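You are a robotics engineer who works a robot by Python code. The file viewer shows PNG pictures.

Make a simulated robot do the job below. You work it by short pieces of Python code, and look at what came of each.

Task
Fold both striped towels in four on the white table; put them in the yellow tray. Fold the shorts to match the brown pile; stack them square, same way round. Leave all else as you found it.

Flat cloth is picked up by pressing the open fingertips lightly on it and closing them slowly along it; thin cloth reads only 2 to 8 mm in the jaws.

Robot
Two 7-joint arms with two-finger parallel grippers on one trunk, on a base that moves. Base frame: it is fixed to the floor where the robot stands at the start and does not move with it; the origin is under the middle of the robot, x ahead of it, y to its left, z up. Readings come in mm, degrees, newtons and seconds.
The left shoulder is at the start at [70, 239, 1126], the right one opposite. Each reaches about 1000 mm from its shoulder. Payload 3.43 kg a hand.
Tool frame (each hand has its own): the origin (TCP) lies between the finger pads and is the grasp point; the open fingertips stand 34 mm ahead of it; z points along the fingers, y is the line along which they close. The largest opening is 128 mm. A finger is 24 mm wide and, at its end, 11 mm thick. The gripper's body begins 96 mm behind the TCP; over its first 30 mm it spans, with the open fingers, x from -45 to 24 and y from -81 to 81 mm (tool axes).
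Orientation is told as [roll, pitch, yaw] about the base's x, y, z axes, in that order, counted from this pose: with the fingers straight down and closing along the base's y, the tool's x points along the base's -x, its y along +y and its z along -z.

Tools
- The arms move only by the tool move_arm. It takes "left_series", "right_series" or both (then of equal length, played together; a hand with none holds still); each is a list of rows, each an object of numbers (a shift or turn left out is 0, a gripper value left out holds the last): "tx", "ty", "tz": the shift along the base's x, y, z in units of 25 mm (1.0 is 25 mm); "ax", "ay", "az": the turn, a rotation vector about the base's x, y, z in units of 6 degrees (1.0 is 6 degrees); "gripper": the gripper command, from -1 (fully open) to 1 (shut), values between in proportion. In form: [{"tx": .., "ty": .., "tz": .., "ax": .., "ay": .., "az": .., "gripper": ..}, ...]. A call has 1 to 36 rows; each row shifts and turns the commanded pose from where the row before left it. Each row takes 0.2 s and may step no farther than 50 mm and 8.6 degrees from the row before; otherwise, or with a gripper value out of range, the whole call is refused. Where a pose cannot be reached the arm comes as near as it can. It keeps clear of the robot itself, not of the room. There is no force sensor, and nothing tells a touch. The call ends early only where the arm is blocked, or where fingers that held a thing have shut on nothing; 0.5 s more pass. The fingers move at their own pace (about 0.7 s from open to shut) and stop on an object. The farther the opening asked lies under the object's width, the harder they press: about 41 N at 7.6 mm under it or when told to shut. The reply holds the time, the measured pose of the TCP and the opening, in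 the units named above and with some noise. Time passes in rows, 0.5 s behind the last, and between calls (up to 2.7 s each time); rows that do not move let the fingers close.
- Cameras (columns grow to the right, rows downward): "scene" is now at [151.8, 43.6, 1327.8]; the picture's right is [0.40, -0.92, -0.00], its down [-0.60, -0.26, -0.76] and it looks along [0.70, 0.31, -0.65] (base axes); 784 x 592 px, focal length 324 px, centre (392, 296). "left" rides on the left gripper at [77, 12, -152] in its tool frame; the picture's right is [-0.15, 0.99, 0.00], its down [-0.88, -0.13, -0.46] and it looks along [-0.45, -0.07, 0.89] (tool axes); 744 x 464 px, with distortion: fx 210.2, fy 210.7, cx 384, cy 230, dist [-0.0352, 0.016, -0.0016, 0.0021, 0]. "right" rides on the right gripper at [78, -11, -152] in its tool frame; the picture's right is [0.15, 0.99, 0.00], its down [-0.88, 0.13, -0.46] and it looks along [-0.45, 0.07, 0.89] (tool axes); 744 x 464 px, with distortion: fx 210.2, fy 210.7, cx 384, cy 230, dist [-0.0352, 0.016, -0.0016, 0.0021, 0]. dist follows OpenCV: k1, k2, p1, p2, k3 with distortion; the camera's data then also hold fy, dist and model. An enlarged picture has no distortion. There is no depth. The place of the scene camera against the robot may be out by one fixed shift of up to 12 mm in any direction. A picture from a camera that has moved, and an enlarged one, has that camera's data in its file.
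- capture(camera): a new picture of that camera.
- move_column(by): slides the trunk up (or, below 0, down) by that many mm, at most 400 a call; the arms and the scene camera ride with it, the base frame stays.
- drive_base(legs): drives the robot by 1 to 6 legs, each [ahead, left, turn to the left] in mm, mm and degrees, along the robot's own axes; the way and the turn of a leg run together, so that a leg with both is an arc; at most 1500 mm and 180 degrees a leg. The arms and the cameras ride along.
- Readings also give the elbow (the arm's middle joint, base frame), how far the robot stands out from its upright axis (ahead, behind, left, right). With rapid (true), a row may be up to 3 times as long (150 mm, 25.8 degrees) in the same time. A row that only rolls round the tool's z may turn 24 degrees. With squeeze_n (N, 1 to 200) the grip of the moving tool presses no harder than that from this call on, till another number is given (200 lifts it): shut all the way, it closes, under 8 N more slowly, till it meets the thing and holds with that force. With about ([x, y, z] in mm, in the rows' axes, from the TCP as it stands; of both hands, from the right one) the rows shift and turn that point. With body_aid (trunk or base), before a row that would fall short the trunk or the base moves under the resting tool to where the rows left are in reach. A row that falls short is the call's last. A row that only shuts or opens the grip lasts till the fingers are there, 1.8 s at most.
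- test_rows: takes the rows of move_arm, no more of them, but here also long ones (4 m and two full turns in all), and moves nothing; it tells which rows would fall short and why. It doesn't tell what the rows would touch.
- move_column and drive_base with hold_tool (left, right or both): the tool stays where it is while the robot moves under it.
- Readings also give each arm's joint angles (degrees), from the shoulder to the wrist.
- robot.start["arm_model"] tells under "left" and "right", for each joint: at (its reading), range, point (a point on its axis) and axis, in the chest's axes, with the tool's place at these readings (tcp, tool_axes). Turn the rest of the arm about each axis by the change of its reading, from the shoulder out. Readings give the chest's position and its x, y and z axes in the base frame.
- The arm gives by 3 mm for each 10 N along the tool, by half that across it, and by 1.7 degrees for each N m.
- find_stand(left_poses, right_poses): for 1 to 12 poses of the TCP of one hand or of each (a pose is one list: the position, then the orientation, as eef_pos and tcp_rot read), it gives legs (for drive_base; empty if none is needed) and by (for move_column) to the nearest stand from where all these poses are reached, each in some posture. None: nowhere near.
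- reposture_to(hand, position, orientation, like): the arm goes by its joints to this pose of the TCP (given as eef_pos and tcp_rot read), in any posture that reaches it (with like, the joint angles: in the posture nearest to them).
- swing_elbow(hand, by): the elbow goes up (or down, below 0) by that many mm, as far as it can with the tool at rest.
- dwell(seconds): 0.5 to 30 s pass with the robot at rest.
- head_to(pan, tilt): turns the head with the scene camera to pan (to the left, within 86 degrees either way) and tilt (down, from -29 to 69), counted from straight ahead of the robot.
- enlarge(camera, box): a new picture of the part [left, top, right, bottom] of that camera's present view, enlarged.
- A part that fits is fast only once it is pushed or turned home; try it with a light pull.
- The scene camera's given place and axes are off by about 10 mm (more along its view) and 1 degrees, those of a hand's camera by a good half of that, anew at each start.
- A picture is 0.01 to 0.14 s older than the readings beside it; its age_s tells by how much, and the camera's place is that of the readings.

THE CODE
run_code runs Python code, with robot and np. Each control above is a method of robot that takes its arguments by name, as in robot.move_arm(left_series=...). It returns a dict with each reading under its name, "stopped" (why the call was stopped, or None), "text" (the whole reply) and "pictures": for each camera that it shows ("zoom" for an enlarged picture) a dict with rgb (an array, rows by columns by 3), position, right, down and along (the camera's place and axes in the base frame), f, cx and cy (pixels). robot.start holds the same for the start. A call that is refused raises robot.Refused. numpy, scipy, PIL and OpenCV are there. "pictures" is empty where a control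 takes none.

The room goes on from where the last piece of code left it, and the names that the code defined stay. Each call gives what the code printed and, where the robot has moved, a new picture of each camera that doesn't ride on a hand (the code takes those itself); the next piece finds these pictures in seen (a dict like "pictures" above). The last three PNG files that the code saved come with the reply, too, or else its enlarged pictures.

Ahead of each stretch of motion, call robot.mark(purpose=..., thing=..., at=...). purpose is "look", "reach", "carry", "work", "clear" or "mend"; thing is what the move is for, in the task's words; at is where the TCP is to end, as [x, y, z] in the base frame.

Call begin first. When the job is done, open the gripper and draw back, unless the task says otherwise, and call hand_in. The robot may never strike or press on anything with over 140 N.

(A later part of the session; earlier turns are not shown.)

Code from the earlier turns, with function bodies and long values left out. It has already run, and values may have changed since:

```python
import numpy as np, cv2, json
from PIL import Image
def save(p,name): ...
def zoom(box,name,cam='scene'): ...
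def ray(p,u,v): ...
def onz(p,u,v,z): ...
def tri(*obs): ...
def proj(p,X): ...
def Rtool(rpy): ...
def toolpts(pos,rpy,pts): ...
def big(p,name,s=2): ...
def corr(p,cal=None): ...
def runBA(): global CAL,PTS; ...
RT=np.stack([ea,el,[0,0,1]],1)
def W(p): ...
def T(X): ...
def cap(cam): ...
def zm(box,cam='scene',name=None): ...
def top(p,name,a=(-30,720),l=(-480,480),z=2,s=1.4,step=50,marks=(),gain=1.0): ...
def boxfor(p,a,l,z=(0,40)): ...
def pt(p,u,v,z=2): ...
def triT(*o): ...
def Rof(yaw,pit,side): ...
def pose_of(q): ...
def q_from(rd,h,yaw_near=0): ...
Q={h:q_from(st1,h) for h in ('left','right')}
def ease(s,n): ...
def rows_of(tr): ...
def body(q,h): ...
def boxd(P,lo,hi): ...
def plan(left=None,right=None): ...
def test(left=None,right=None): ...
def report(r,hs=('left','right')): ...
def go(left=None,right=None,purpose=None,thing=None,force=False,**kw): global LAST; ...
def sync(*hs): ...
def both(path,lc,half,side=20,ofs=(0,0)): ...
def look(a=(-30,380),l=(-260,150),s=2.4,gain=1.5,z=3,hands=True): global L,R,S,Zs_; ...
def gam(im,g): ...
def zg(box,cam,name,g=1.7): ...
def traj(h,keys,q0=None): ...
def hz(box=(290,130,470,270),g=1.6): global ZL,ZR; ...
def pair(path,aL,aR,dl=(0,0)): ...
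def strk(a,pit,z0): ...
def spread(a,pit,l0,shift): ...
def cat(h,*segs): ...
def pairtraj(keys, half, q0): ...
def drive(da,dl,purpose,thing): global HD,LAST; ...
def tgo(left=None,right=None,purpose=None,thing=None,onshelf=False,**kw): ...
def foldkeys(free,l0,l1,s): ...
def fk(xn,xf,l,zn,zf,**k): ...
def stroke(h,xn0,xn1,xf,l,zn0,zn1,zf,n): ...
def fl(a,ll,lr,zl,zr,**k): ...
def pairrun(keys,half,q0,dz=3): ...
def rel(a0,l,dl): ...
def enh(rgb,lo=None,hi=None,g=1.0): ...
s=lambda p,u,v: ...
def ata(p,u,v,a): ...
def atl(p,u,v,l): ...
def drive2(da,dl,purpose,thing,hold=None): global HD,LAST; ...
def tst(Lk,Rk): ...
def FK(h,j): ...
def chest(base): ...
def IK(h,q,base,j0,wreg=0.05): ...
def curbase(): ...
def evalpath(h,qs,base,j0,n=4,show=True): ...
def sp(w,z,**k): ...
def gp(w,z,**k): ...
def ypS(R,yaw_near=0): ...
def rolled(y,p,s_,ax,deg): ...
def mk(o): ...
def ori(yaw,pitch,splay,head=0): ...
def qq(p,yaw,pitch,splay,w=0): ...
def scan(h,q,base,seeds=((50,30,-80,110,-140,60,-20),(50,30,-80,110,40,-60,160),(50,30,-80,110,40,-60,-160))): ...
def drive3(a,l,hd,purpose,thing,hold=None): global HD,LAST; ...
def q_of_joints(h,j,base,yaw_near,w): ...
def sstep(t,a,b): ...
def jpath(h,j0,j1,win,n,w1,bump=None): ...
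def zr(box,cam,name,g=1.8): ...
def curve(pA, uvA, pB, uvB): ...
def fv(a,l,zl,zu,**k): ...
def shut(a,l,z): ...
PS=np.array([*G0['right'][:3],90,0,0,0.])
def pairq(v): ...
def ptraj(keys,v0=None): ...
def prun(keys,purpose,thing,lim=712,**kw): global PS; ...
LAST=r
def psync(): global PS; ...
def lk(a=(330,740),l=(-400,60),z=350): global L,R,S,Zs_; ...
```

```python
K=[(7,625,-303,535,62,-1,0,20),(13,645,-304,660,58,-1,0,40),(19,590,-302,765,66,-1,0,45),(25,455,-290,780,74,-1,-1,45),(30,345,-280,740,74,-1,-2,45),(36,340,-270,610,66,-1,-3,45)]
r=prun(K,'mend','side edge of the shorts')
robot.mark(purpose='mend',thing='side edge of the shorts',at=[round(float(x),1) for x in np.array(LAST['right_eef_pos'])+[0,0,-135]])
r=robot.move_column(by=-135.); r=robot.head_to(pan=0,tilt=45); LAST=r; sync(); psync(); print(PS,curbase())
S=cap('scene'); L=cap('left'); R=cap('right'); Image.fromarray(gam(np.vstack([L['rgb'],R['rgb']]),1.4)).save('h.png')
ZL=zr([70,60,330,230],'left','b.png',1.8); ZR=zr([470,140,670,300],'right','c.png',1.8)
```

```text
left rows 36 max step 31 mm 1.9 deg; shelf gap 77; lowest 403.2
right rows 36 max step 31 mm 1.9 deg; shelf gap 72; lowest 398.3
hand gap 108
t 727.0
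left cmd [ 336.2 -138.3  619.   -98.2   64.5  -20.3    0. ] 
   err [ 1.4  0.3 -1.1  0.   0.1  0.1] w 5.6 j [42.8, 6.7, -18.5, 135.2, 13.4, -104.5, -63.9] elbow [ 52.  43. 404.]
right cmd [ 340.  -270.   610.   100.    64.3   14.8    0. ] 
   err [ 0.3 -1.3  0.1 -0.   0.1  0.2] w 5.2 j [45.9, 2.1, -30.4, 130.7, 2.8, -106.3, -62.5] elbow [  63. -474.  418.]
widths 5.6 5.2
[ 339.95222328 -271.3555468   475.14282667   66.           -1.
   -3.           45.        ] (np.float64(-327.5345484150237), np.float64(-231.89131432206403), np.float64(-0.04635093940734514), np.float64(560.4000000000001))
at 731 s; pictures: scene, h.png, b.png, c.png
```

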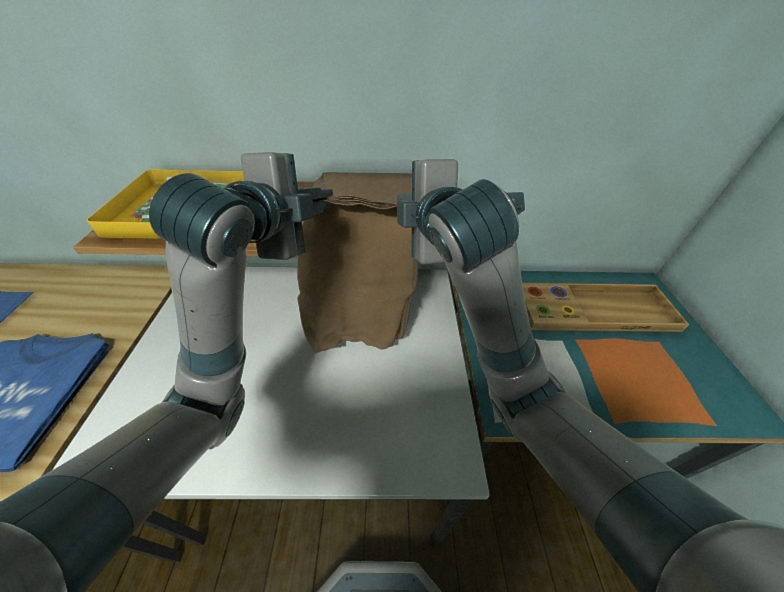

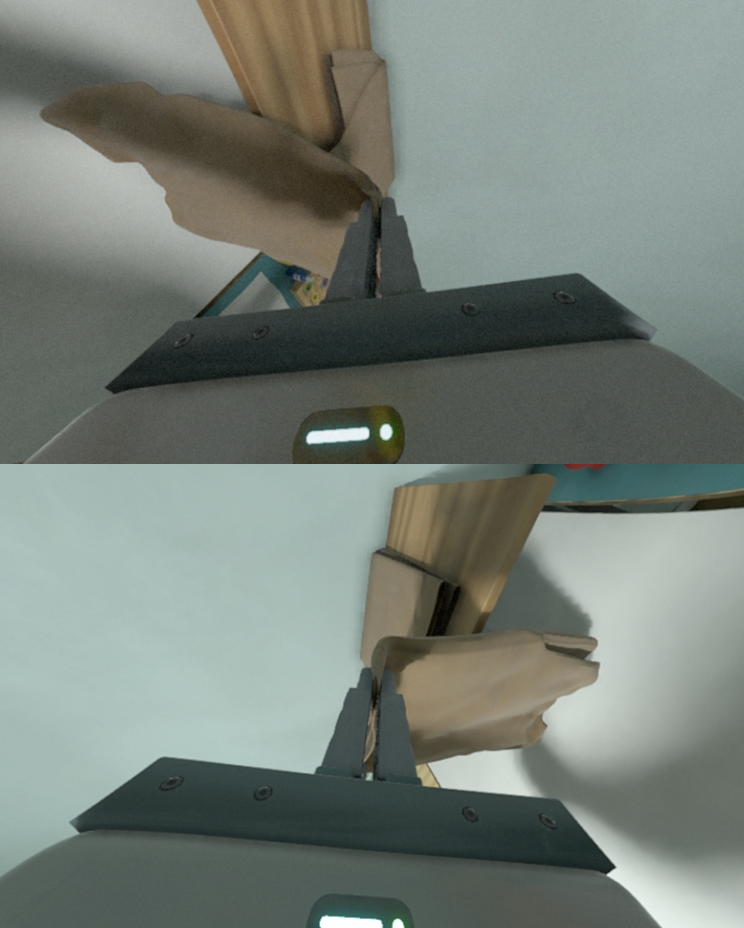

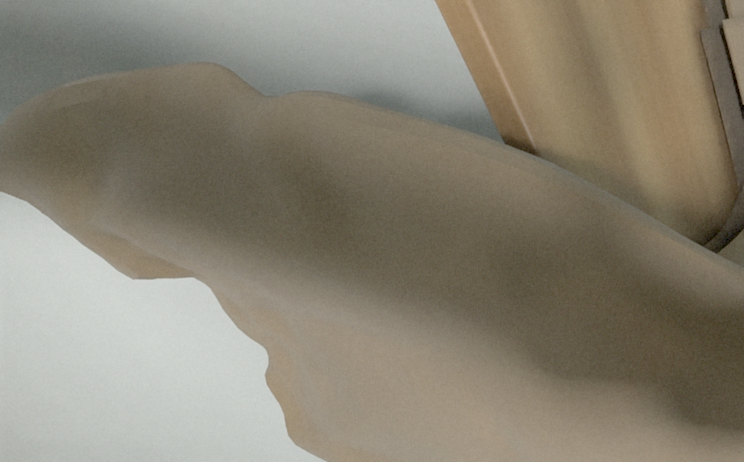

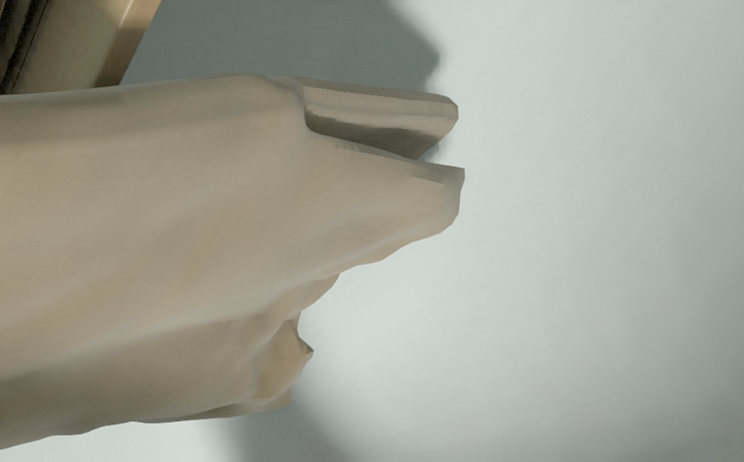

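```python
r=drive3(-590,-215,0,'mend','side edge of the shorts',hold='both'); psync()
S=cap('scene'); L=cap('left'); R=cap('right')
Z2=zr(boxfor(S,(250,400),(-340,20),z=(20,200)),'scene','a.png',1.5); ZL=zr([20,60,300,260],'left','b.png',1.8); ZR=zr([470,150,670,300],'right','c.png',1.8)
```

```text
None [-584.8 -217.9   -0.7  561. ] {'left': array([ 338.4, -138.3,  482.7,  -98.1,   64.6,  -20.1,    0. ]), 'right': array([ 341.5, -271.7,  474.3,  100.1,   64.3,   15.1,    0. ])} 5.6 5.2 [58.4, 3.3, -17.6, 83.0, 16.3, -69.5, -74.7] [60.6, 1.4, -24.3, 79.8, 11.2, -69.6, -71.6]
at 737 s; pictures: scene, a.png, b.png, c.png
```

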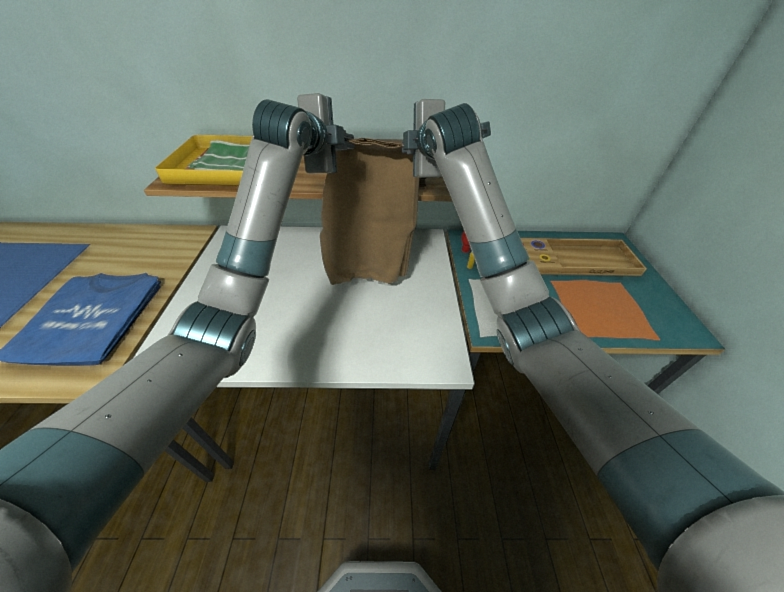

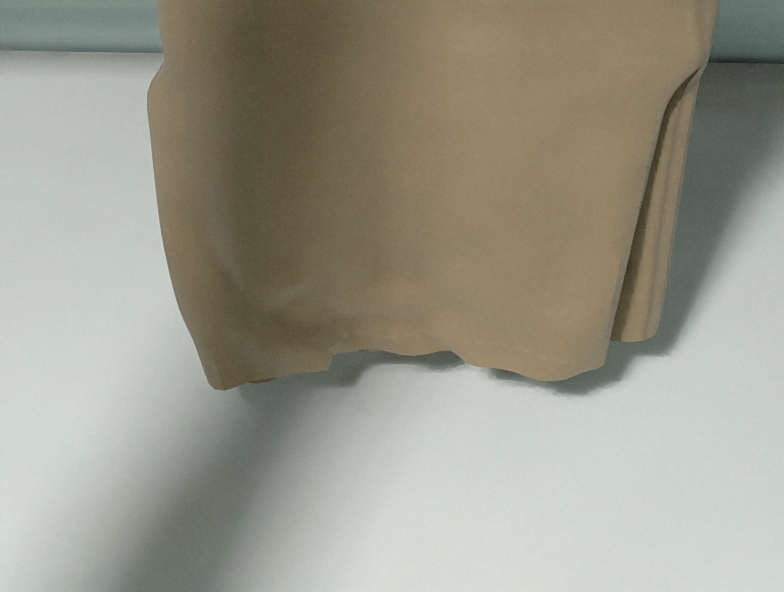

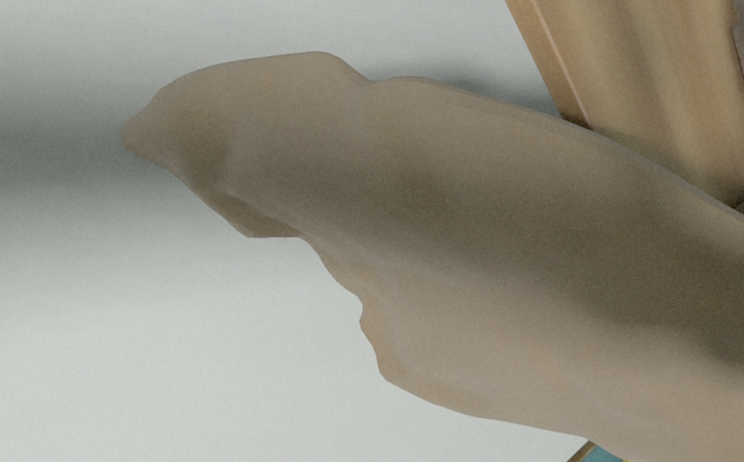

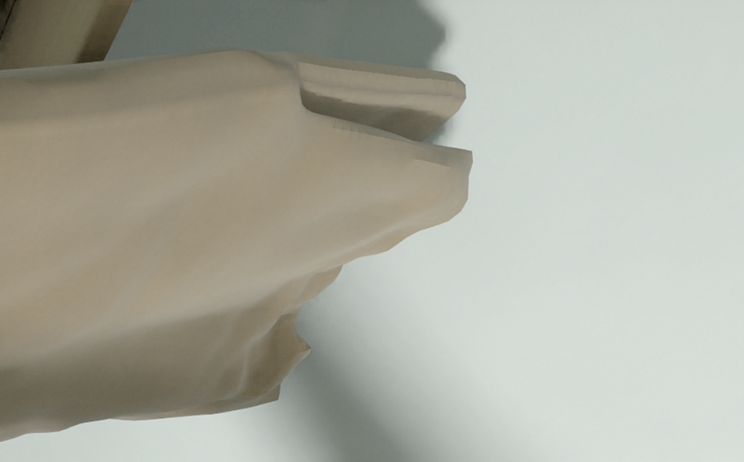

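```python
print('outer',triT((ZL,119,137),(Z2,220,389),(ZR,279,400)))
print('kink',triT((ZL,250,238),(Z2,328,370),(ZR,311,350)))
print('inner',triT((ZR,472,152),(Z2,603,366)))
print('far inner',triT((ZR,465,88),(Z2,655,338)))
print('notch',triT((ZL,322,52),(Z2,148,97)))
print('hem'); curve(Z2,[(370,349),(420,355),(470,364),(550,380)],ZL,[(250,238),(302,237),(335,275),(362,302),(360,325),(385,380),(470,415)])
```

```text
outer (array([321.3, -55. ,  45.2]), [2.0, 3.3, 3.4])
kink (array([ 324.7, -114.2,   60.8]), [0.4, 1.1, 0.7])
inner (array([ 340.8, -263.6,   51.5]), [1.4, 1.4])
far inner (array([ 364.5, -292. ,   52.2]), [0.2, 0.2])
notch (array([361.2, -29.9, 210.1]), [1.0, 1.0])
hem
   (370, 349) [ 346.9 -134.    56.9] 0.1
   (420, 355) [ 347.1 -161.2   52.7] 0.1
   (470, 364) [ 333.8 -189.5   58.9] 0.1
   (550, 380) [ 319.1 -233.3   61.5] 0.2
at 737 s; pictures: none, as the robot has not moved
```

```python
K=[(4,348,-268,436,64,-1,-2,45),(8,318,-274,416,62,-1,-1,45),(12,265,-279,394,62,-1,0,45),(19,155,-282,305,64,-0.5,0,35),(25,55,-282,200,70,0,0,20),(30,-25,-282,105,76,0,0,5),(36,-88,-282,8,84,0,0,-6)]
r=prun(K,'mend','side edge of the shorts')
look(a=(-160,440),l=(-380,80),s=1.8,z=6)
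```

```text
left rows 36 max step 29 mm 1.4 deg; shelf gap 115; lowest -64.0
right rows 36 max step 28 mm 1.4 deg; shelf gap 103; lowest -64.0
hand gap 108
t 746.2
left cmd [-105.  -151.     8.  -102.6   81.7  -20.5    0. ] 
   err [-0.8 -0.9 -0.2  0.1  0.1  0.1] w 5.6 j [-25.7, -7.3, -8.3, 97.4, -38.6, 12.8, -61.8] elbow [-676.  -37.  164.]
right cmd [ -88.  -282.     8.   102.6   81.7   20.5    0. ] 
   err [-2.  -0.1  0.6 -0.   0.1  0.1] w 5.2 j [-23.1, -6.1, -10.5, 96.1, -34.1, 10.9, -65.2] elbow [-662. -406.  158.]
widths 5.6 5.2
at 746 s; pictures: scene, z0.png, z1.png, h.png
```

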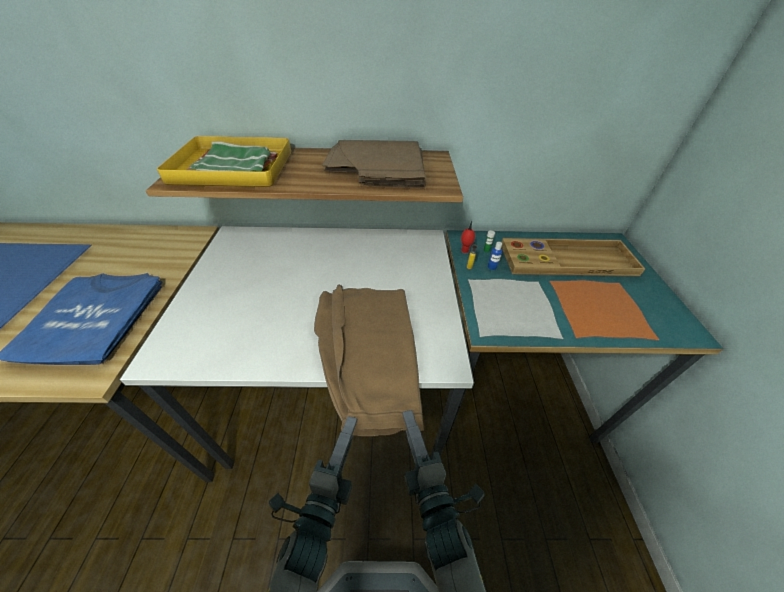

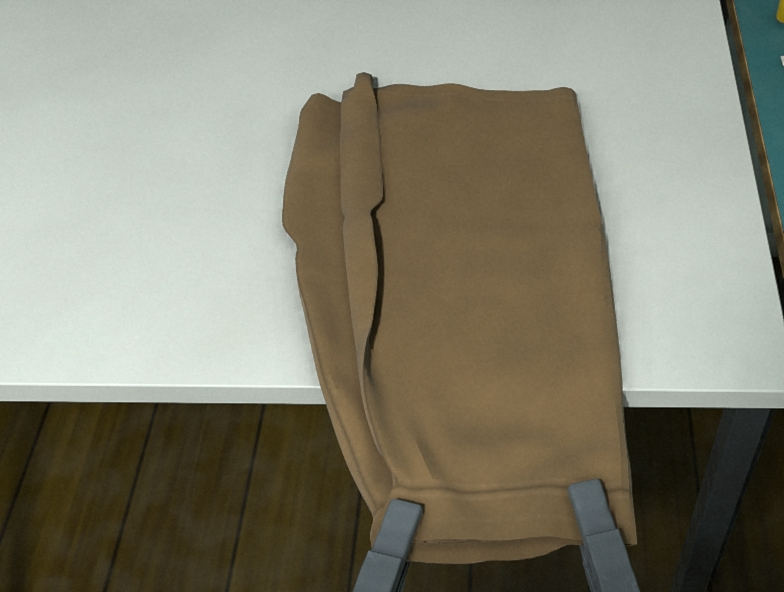

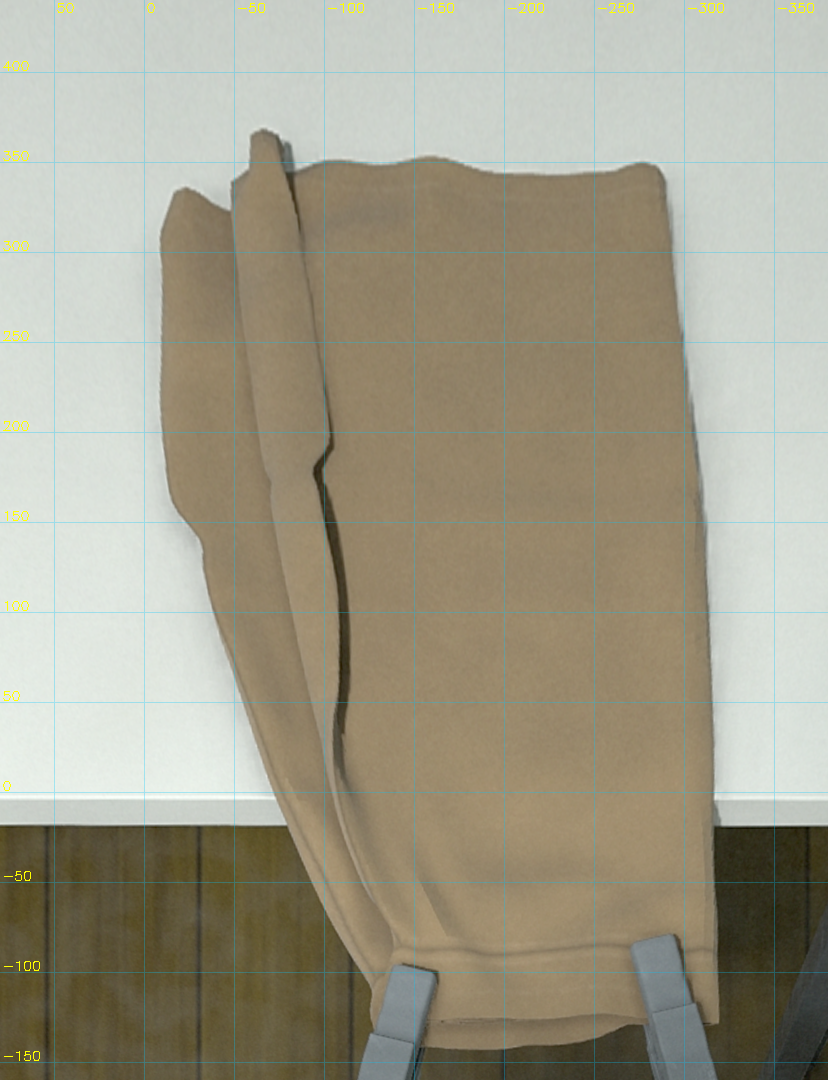

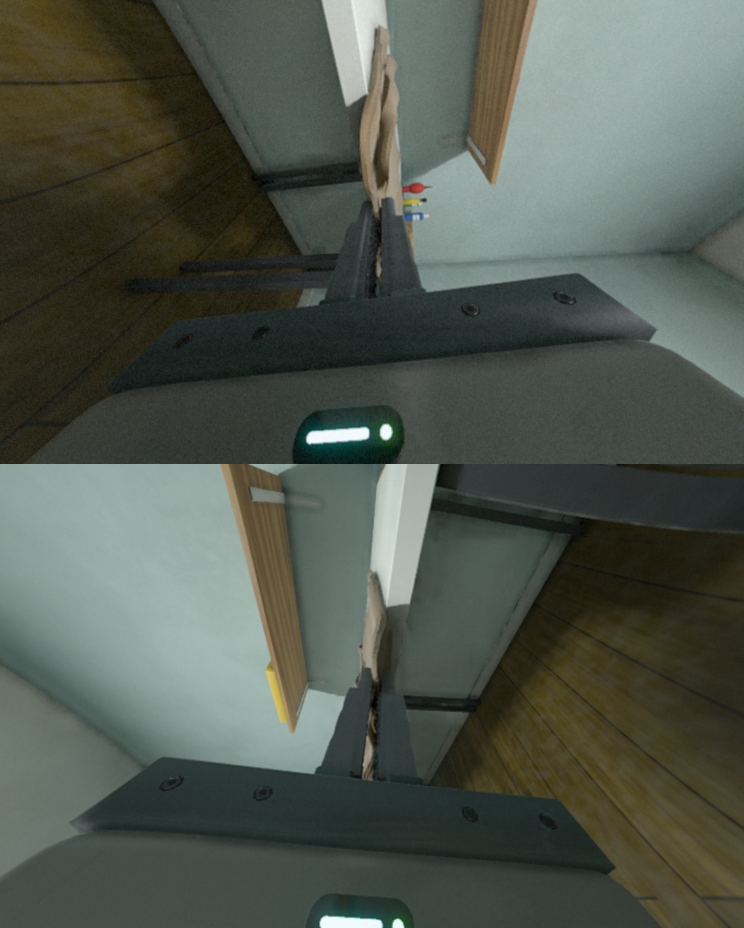

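```python
def blade(a,l,z,w=110,pitch=74,splay=3):
    o=ori(-90,pitch,splay); Rt=RT.T@Rof(o['yaw'],o['pit'],o['side']); up=Rt[:,1]*np.sign(Rt[2,1])
    return dict(p=np.array([a,l,z])+up*(w/2+11),w=w,**o)
q0=Q['left'].copy()
Lk=cat('left',[(3,dict(p=q0[:3]+[0,0,-8],w=44))],[(6,dict(p=[-178,-135,5],w=90)),(12,blade(-150,-120,45,pitch=80,splay=-6)),(22,blade(100,-132,40)),(27,blade(150,-138,11))])
tst(Lk,None)
```

```text
left rows 30 max step 33 mm 1.4 deg; shelf gap 255; lowest -72.0
hand gap 92
True left hand would fall short: row 13, 14, 16, 17, 18, 19, 20, 21, 22, 23, 24, 25, 26 (row 13: the arm would meet the robot's body; short by 26.0 mm and 1.0 degrees; another posture of the arm reaches the last pose; with body_aid the robot looks for a place from which the rows are in reach)
at 746 s; pictures: scene
```

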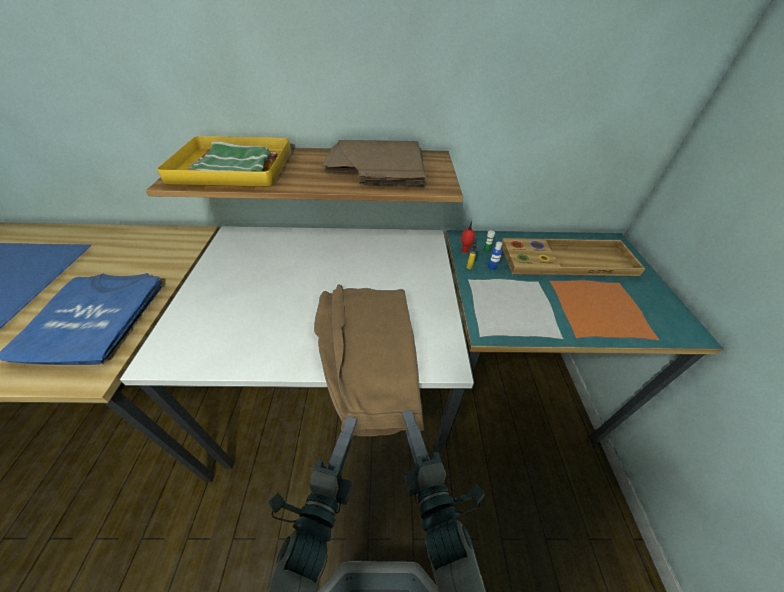

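```python
for sp2 in (0,-5):
    Lk=cat('left',[(3,dict(p=q0[:3]+[0,0,-8],w=44))],[(6,dict(p=[-135,-85,0],w=70)),(13,blade(-90,-70,45,pitch=80,splay=-12,w=90)),(22,blade(100,-128,40,splay=sp2)),(27,blade(150,-138,11,splay=sp2))])
    tst(Lk,None)
```

```text
left rows 30 max step 29 mm 2.1 deg; shelf gap 256; lowest -72.0
hand gap 101
True every row is in reach
left rows 30 max step 29 mm 1.4 deg; shelf gap 255; lowest -72.0
hand gap 108
True every row is in reach
at 746 s; pictures: scene
```

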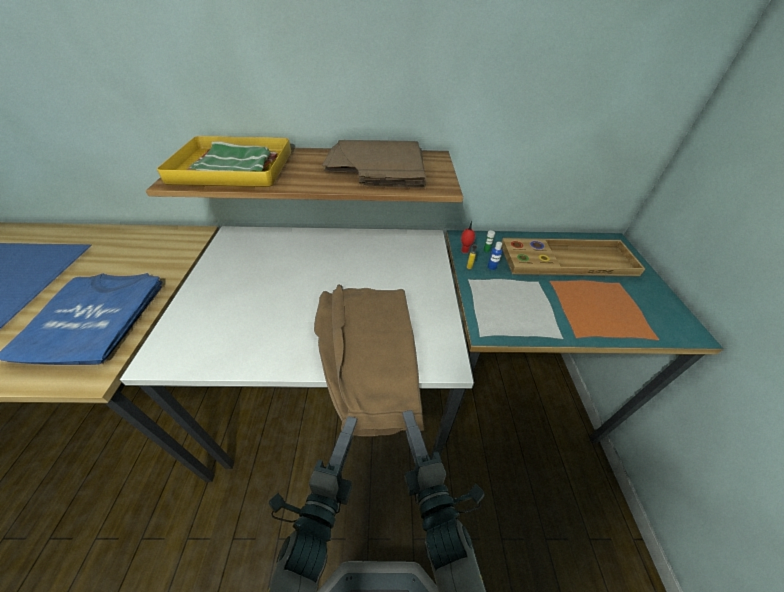

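```python
Lk=cat('left',[(3,dict(p=q0[:3]+[0,0,-8],w=44))],[(6,dict(p=[-138,-85,-4],w=70)),(13,blade(-90,-70,45,pitch=80,splay=-12,w=90)),(23,blade(125,-135,38,splay=0))])
r=tgo(Lk,None,'mend','side edge of the shorts',onshelf=712,main='left')
look(a=(-160,440),l=(-380,80),s=1.8,z=6)
```

```text
left rows 26 max step 32 mm 1.8 deg; shelf gap 261; lowest -74.2
hand gap 108
t 752.0
left cmd [ 143.2 -135.   101.4  -90.    74.    -0.   110. ] 
   err [-0.  -0.1 -0.7 -0.   0.2  0.1] w 108.5 j [6.8, -6.1, -16.7, 92.6, -36.7, -31.6, -56.6] elbow [-440.  -35.  144.]
at 752 s; pictures: scene, z0.png, z1.png, h.png
```

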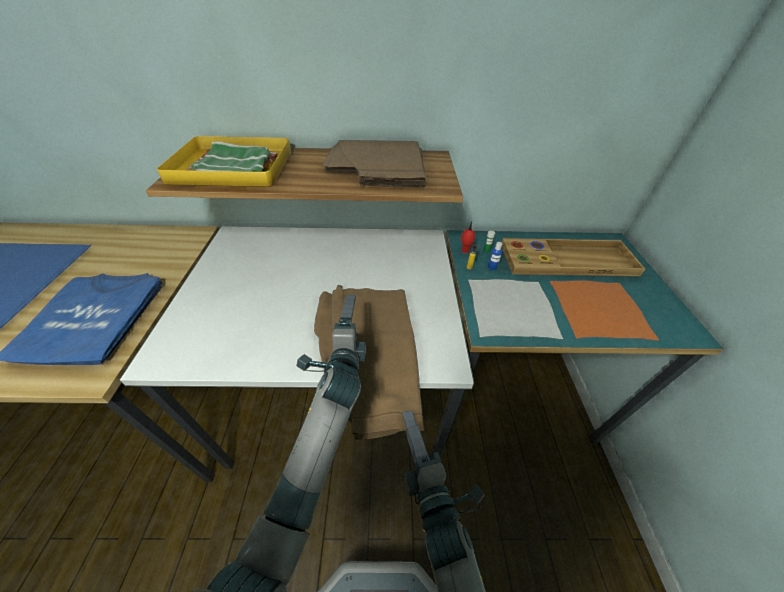

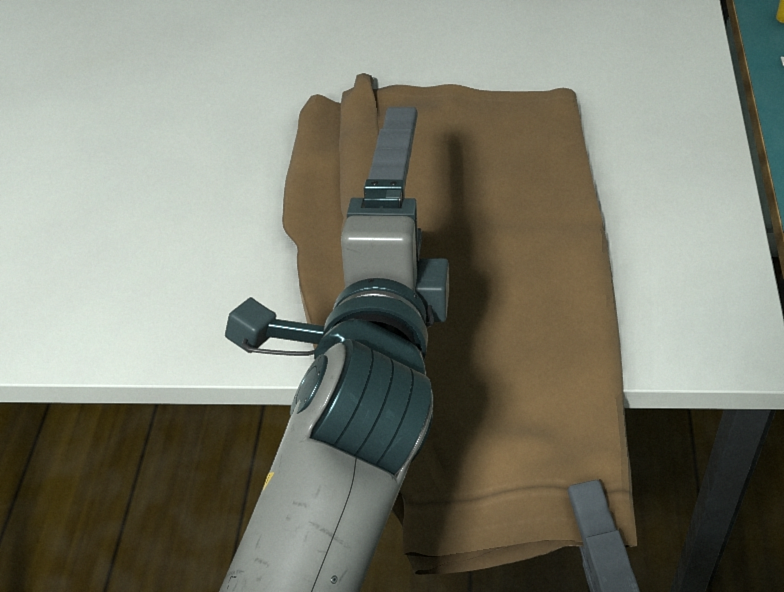

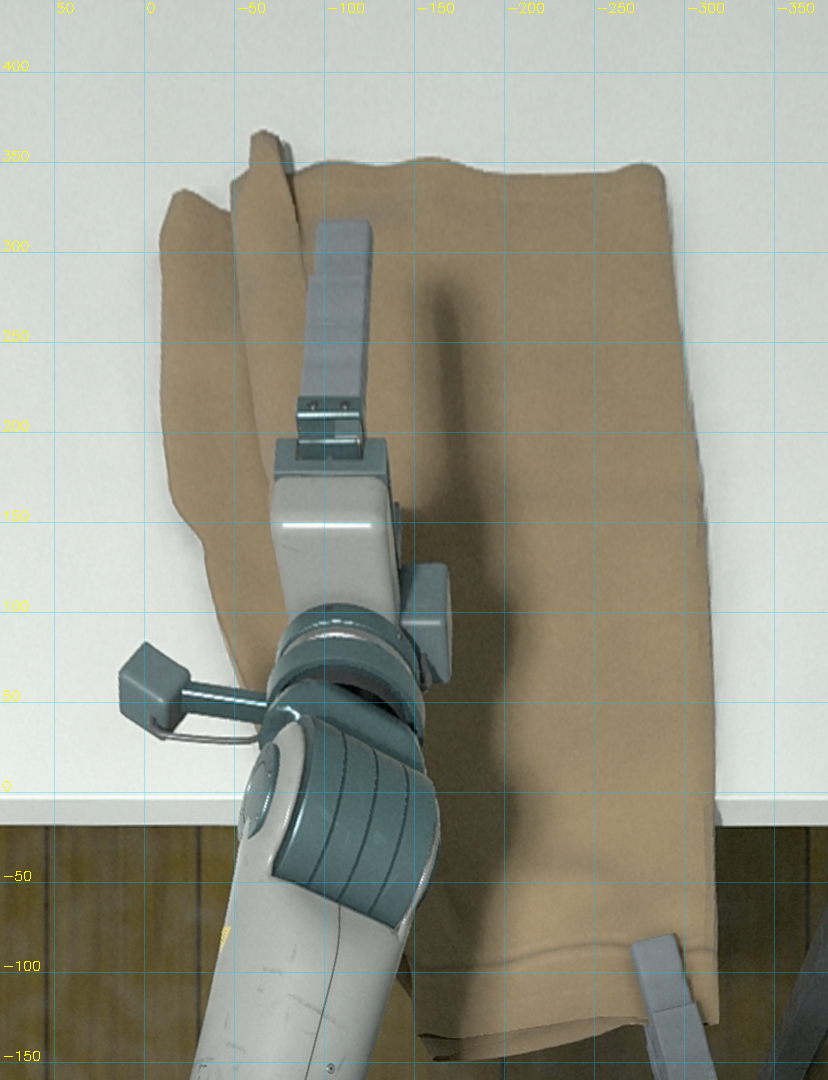

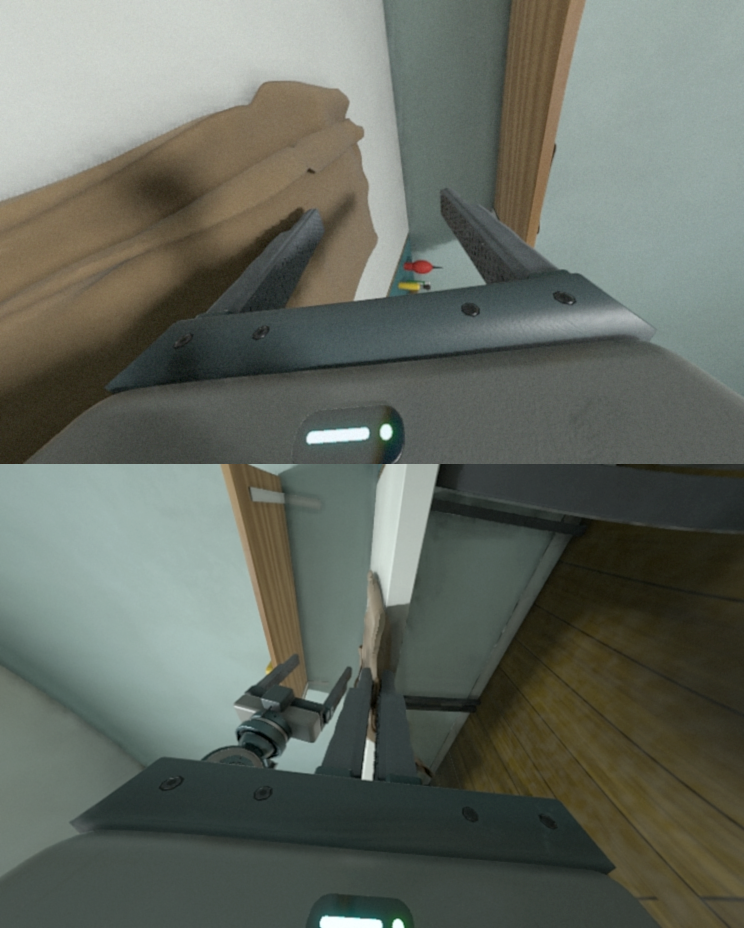

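```python
Lk=[(4,blade(148,-134,12,splay=0)),(6,blade(150,-122,10,splay=0)),(15,blade(146,-48,10,splay=0))]
r=tgo(Lk,None,'mend','side edge of the shorts',onshelf=712,main='left')
look(a=(-160,440),l=(-380,80),s=1.8,z=6)
```

```text
left rows 15 max step 13 mm 0.0 deg; shelf gap 256; lowest 10.0
hand gap 104
t 755.4
left cmd [164.2 -48.   73.4 -90.   74.    0.  110. ] 
   err [ 0.1 -0.2 -0.9 -0.   0.1 -0.1] w 108.5 j [8.8, 3.7, -15.2, 88.7, -29.1, -26.8, -53.8] elbow [-424.   40.  144.]
at 755 s; pictures: scene, z0.png, z1.png, h.png
```

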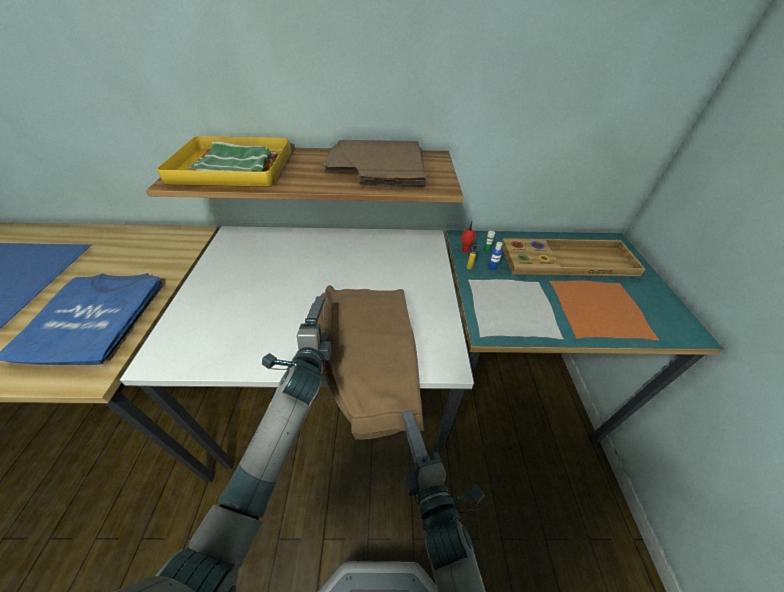

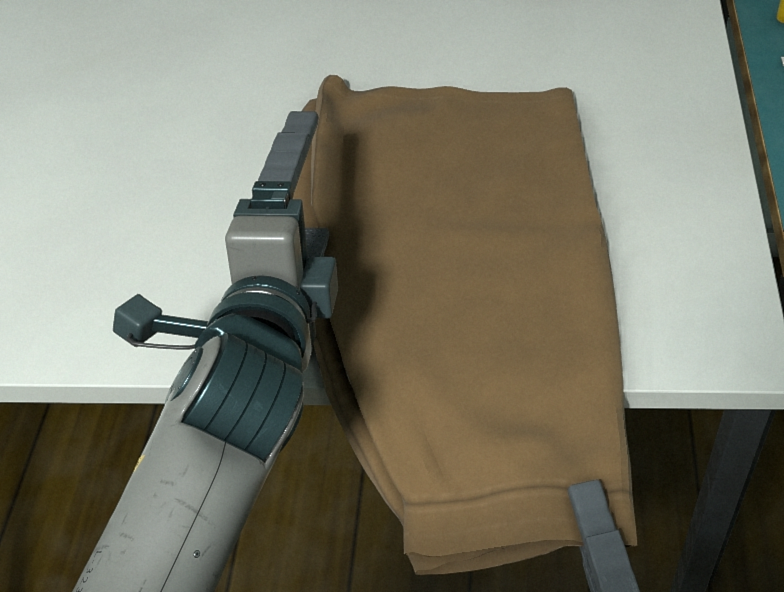

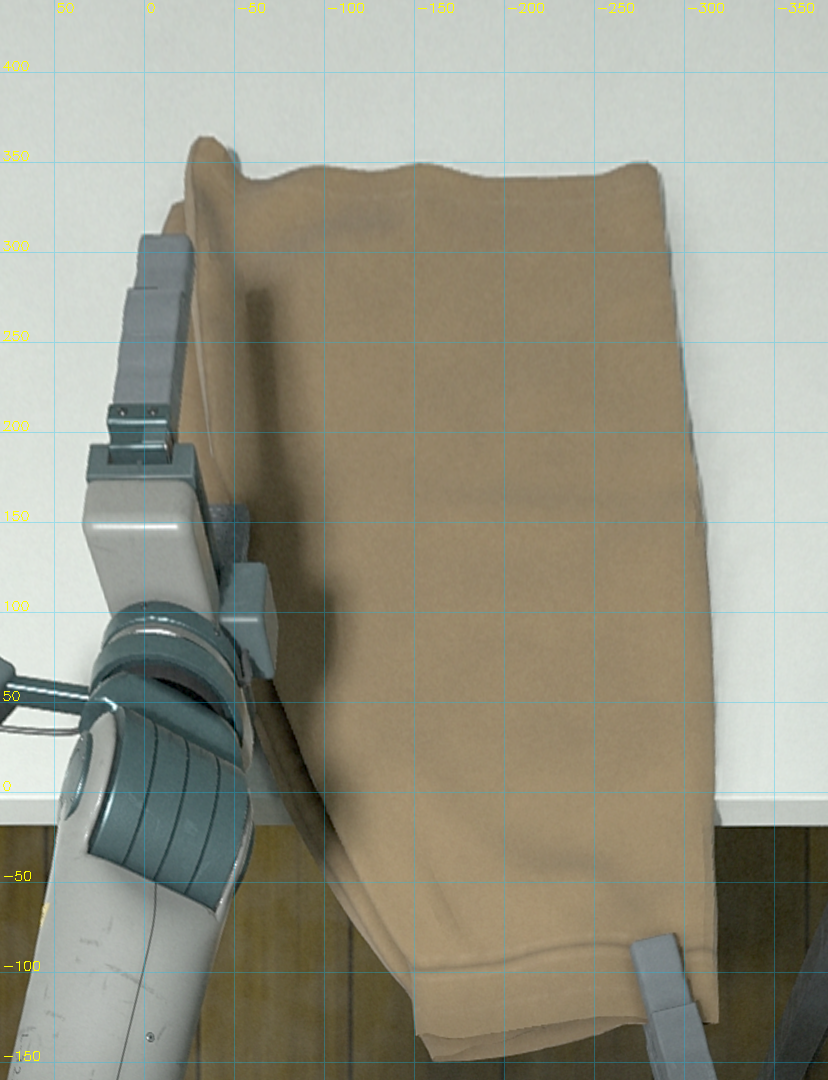

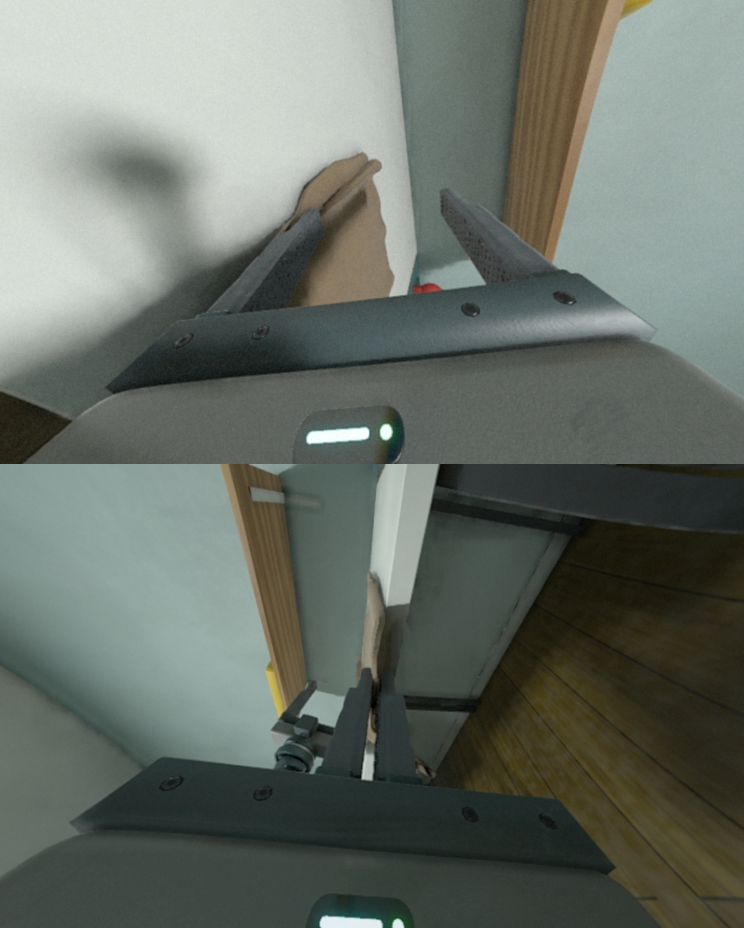

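```python
B=lambda a,l,z: blade(a,l,z,splay=0)
Lk=[(3,B(160,-72,14)),(8,B(250,-76,12)),(15,B(256,-24,9.5)),(18,B(275,-58,14)),(22,B(342,-68,12.5)),(29,B(342,-16,9.5))]
r=tgo(Lk,None,'mend','side edge of the shorts',onshelf=712,main='left')
look(a=(-160,440),l=(-380,80),s=1.8,z=6)
```

```text
left rows 29 max step 25 mm 0.0 deg; shelf gap 145; lowest 9.5
hand gap 165
t 762.7
left cmd [360.2 -16.   72.9 -90.   74.    0.  110. ] 
   err [-0.9  0.  -0.8  0.1  0.1  0.1] w 108.5 j [39.3, -1.6, -3.6, 38.5, -45.9, -5.3, -42.2] elbow [-224.    5.  252.]
at 763 s; pictures: scene, z0.png, z1.png, h.png
```

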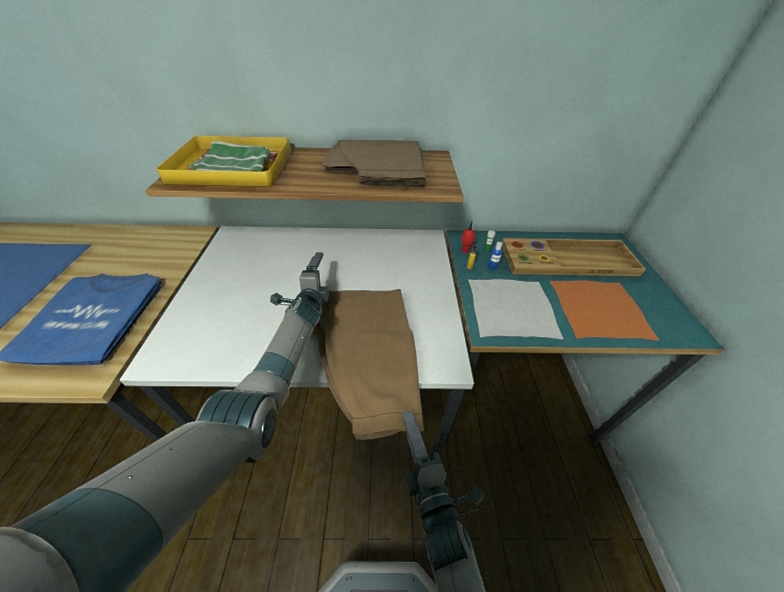

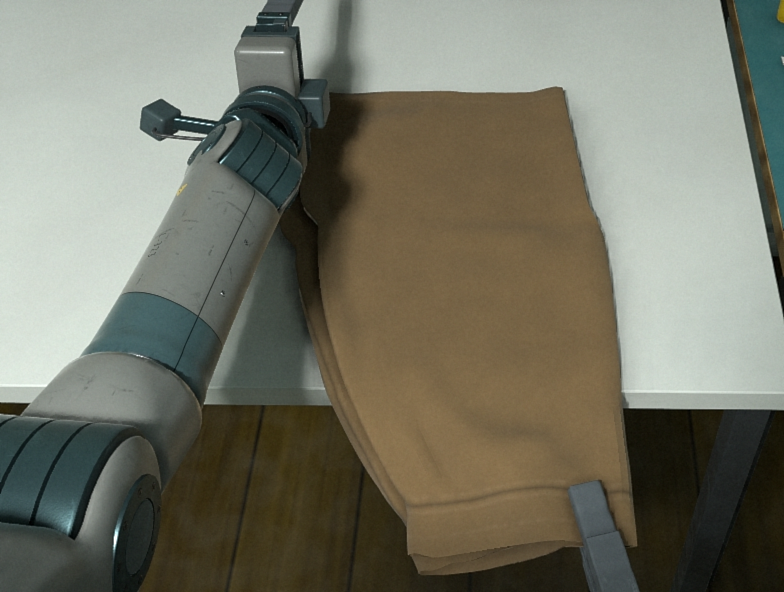

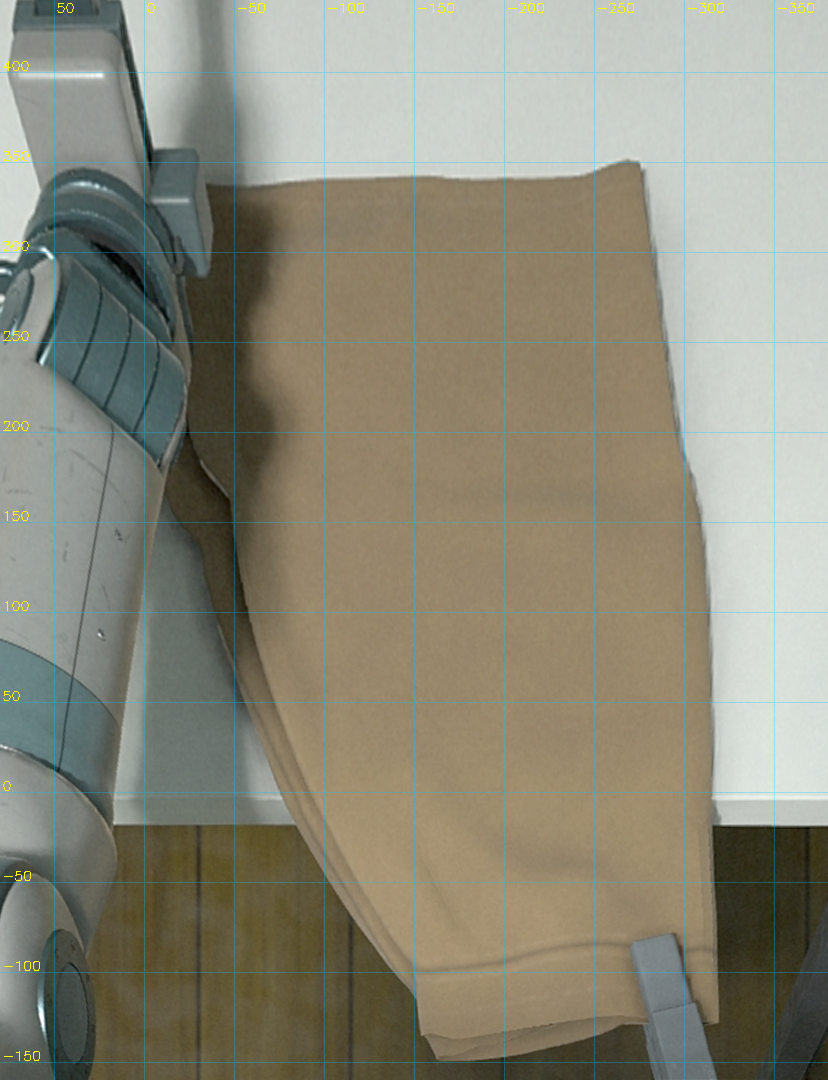

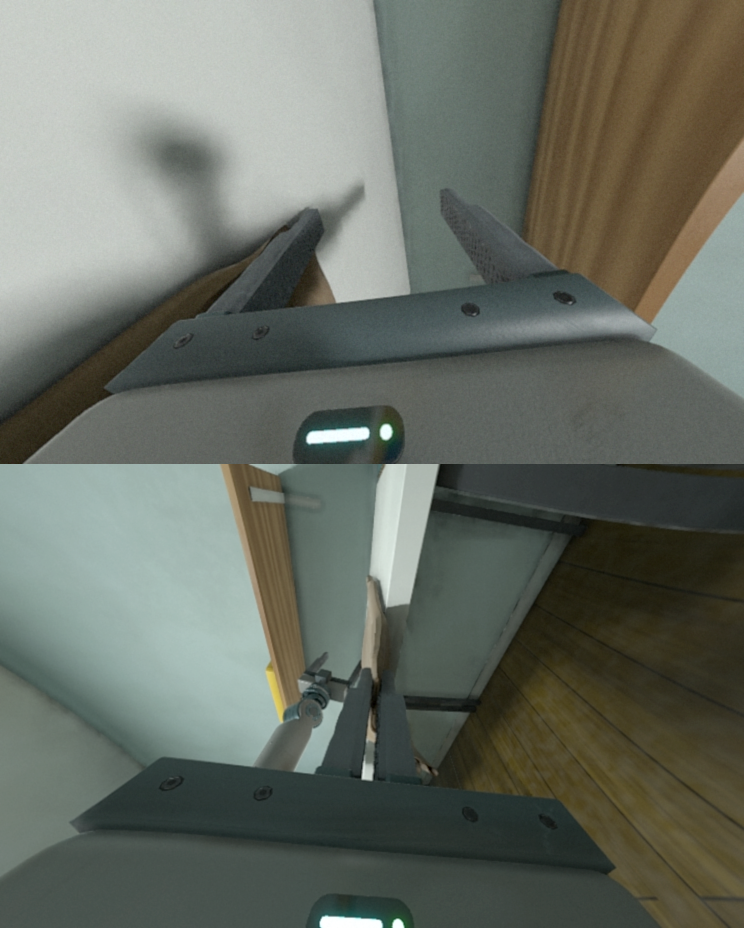

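```python
Lk=cat('left',[(3,B(325,-20,9)),(9,B(245,-29,9)),(14,B(175,-42,9)),(19,B(100,-60,9.5)),(22,B(55,-70,14)),(26,blade(-10,-45,45,splay=-6,pitch=78)),(33,dict(p=[-150,-40,40],w=110,**ori(-90,86,-16)))])
r=tgo(Lk,None,'mend','side edge of the shorts',onshelf=712,main='left')
look(a=(-160,440),l=(-380,80),s=1.8,z=6)
ZL=zr([200,90,480,330],'left','a.png',1.9)
```

```text
left rows 33 max step 32 mm 2.4 deg; shelf gap 148; lowest -36.5
hand gap 150
t 770.7
left cmd [-150.   -40.    40.  -104.9   82.8  -23.8  110. ] 
   err [ 0.2 -0.5 -0.1 -0.1  0.1  0.2] w 108.5 j [-32.5, 5.0, -2.9, 106.5, -39.8, 16.6, -48.6] elbow [-722.   58.  184.]
at 771 s; pictures: scene, z1.png, h.png, a.png
```

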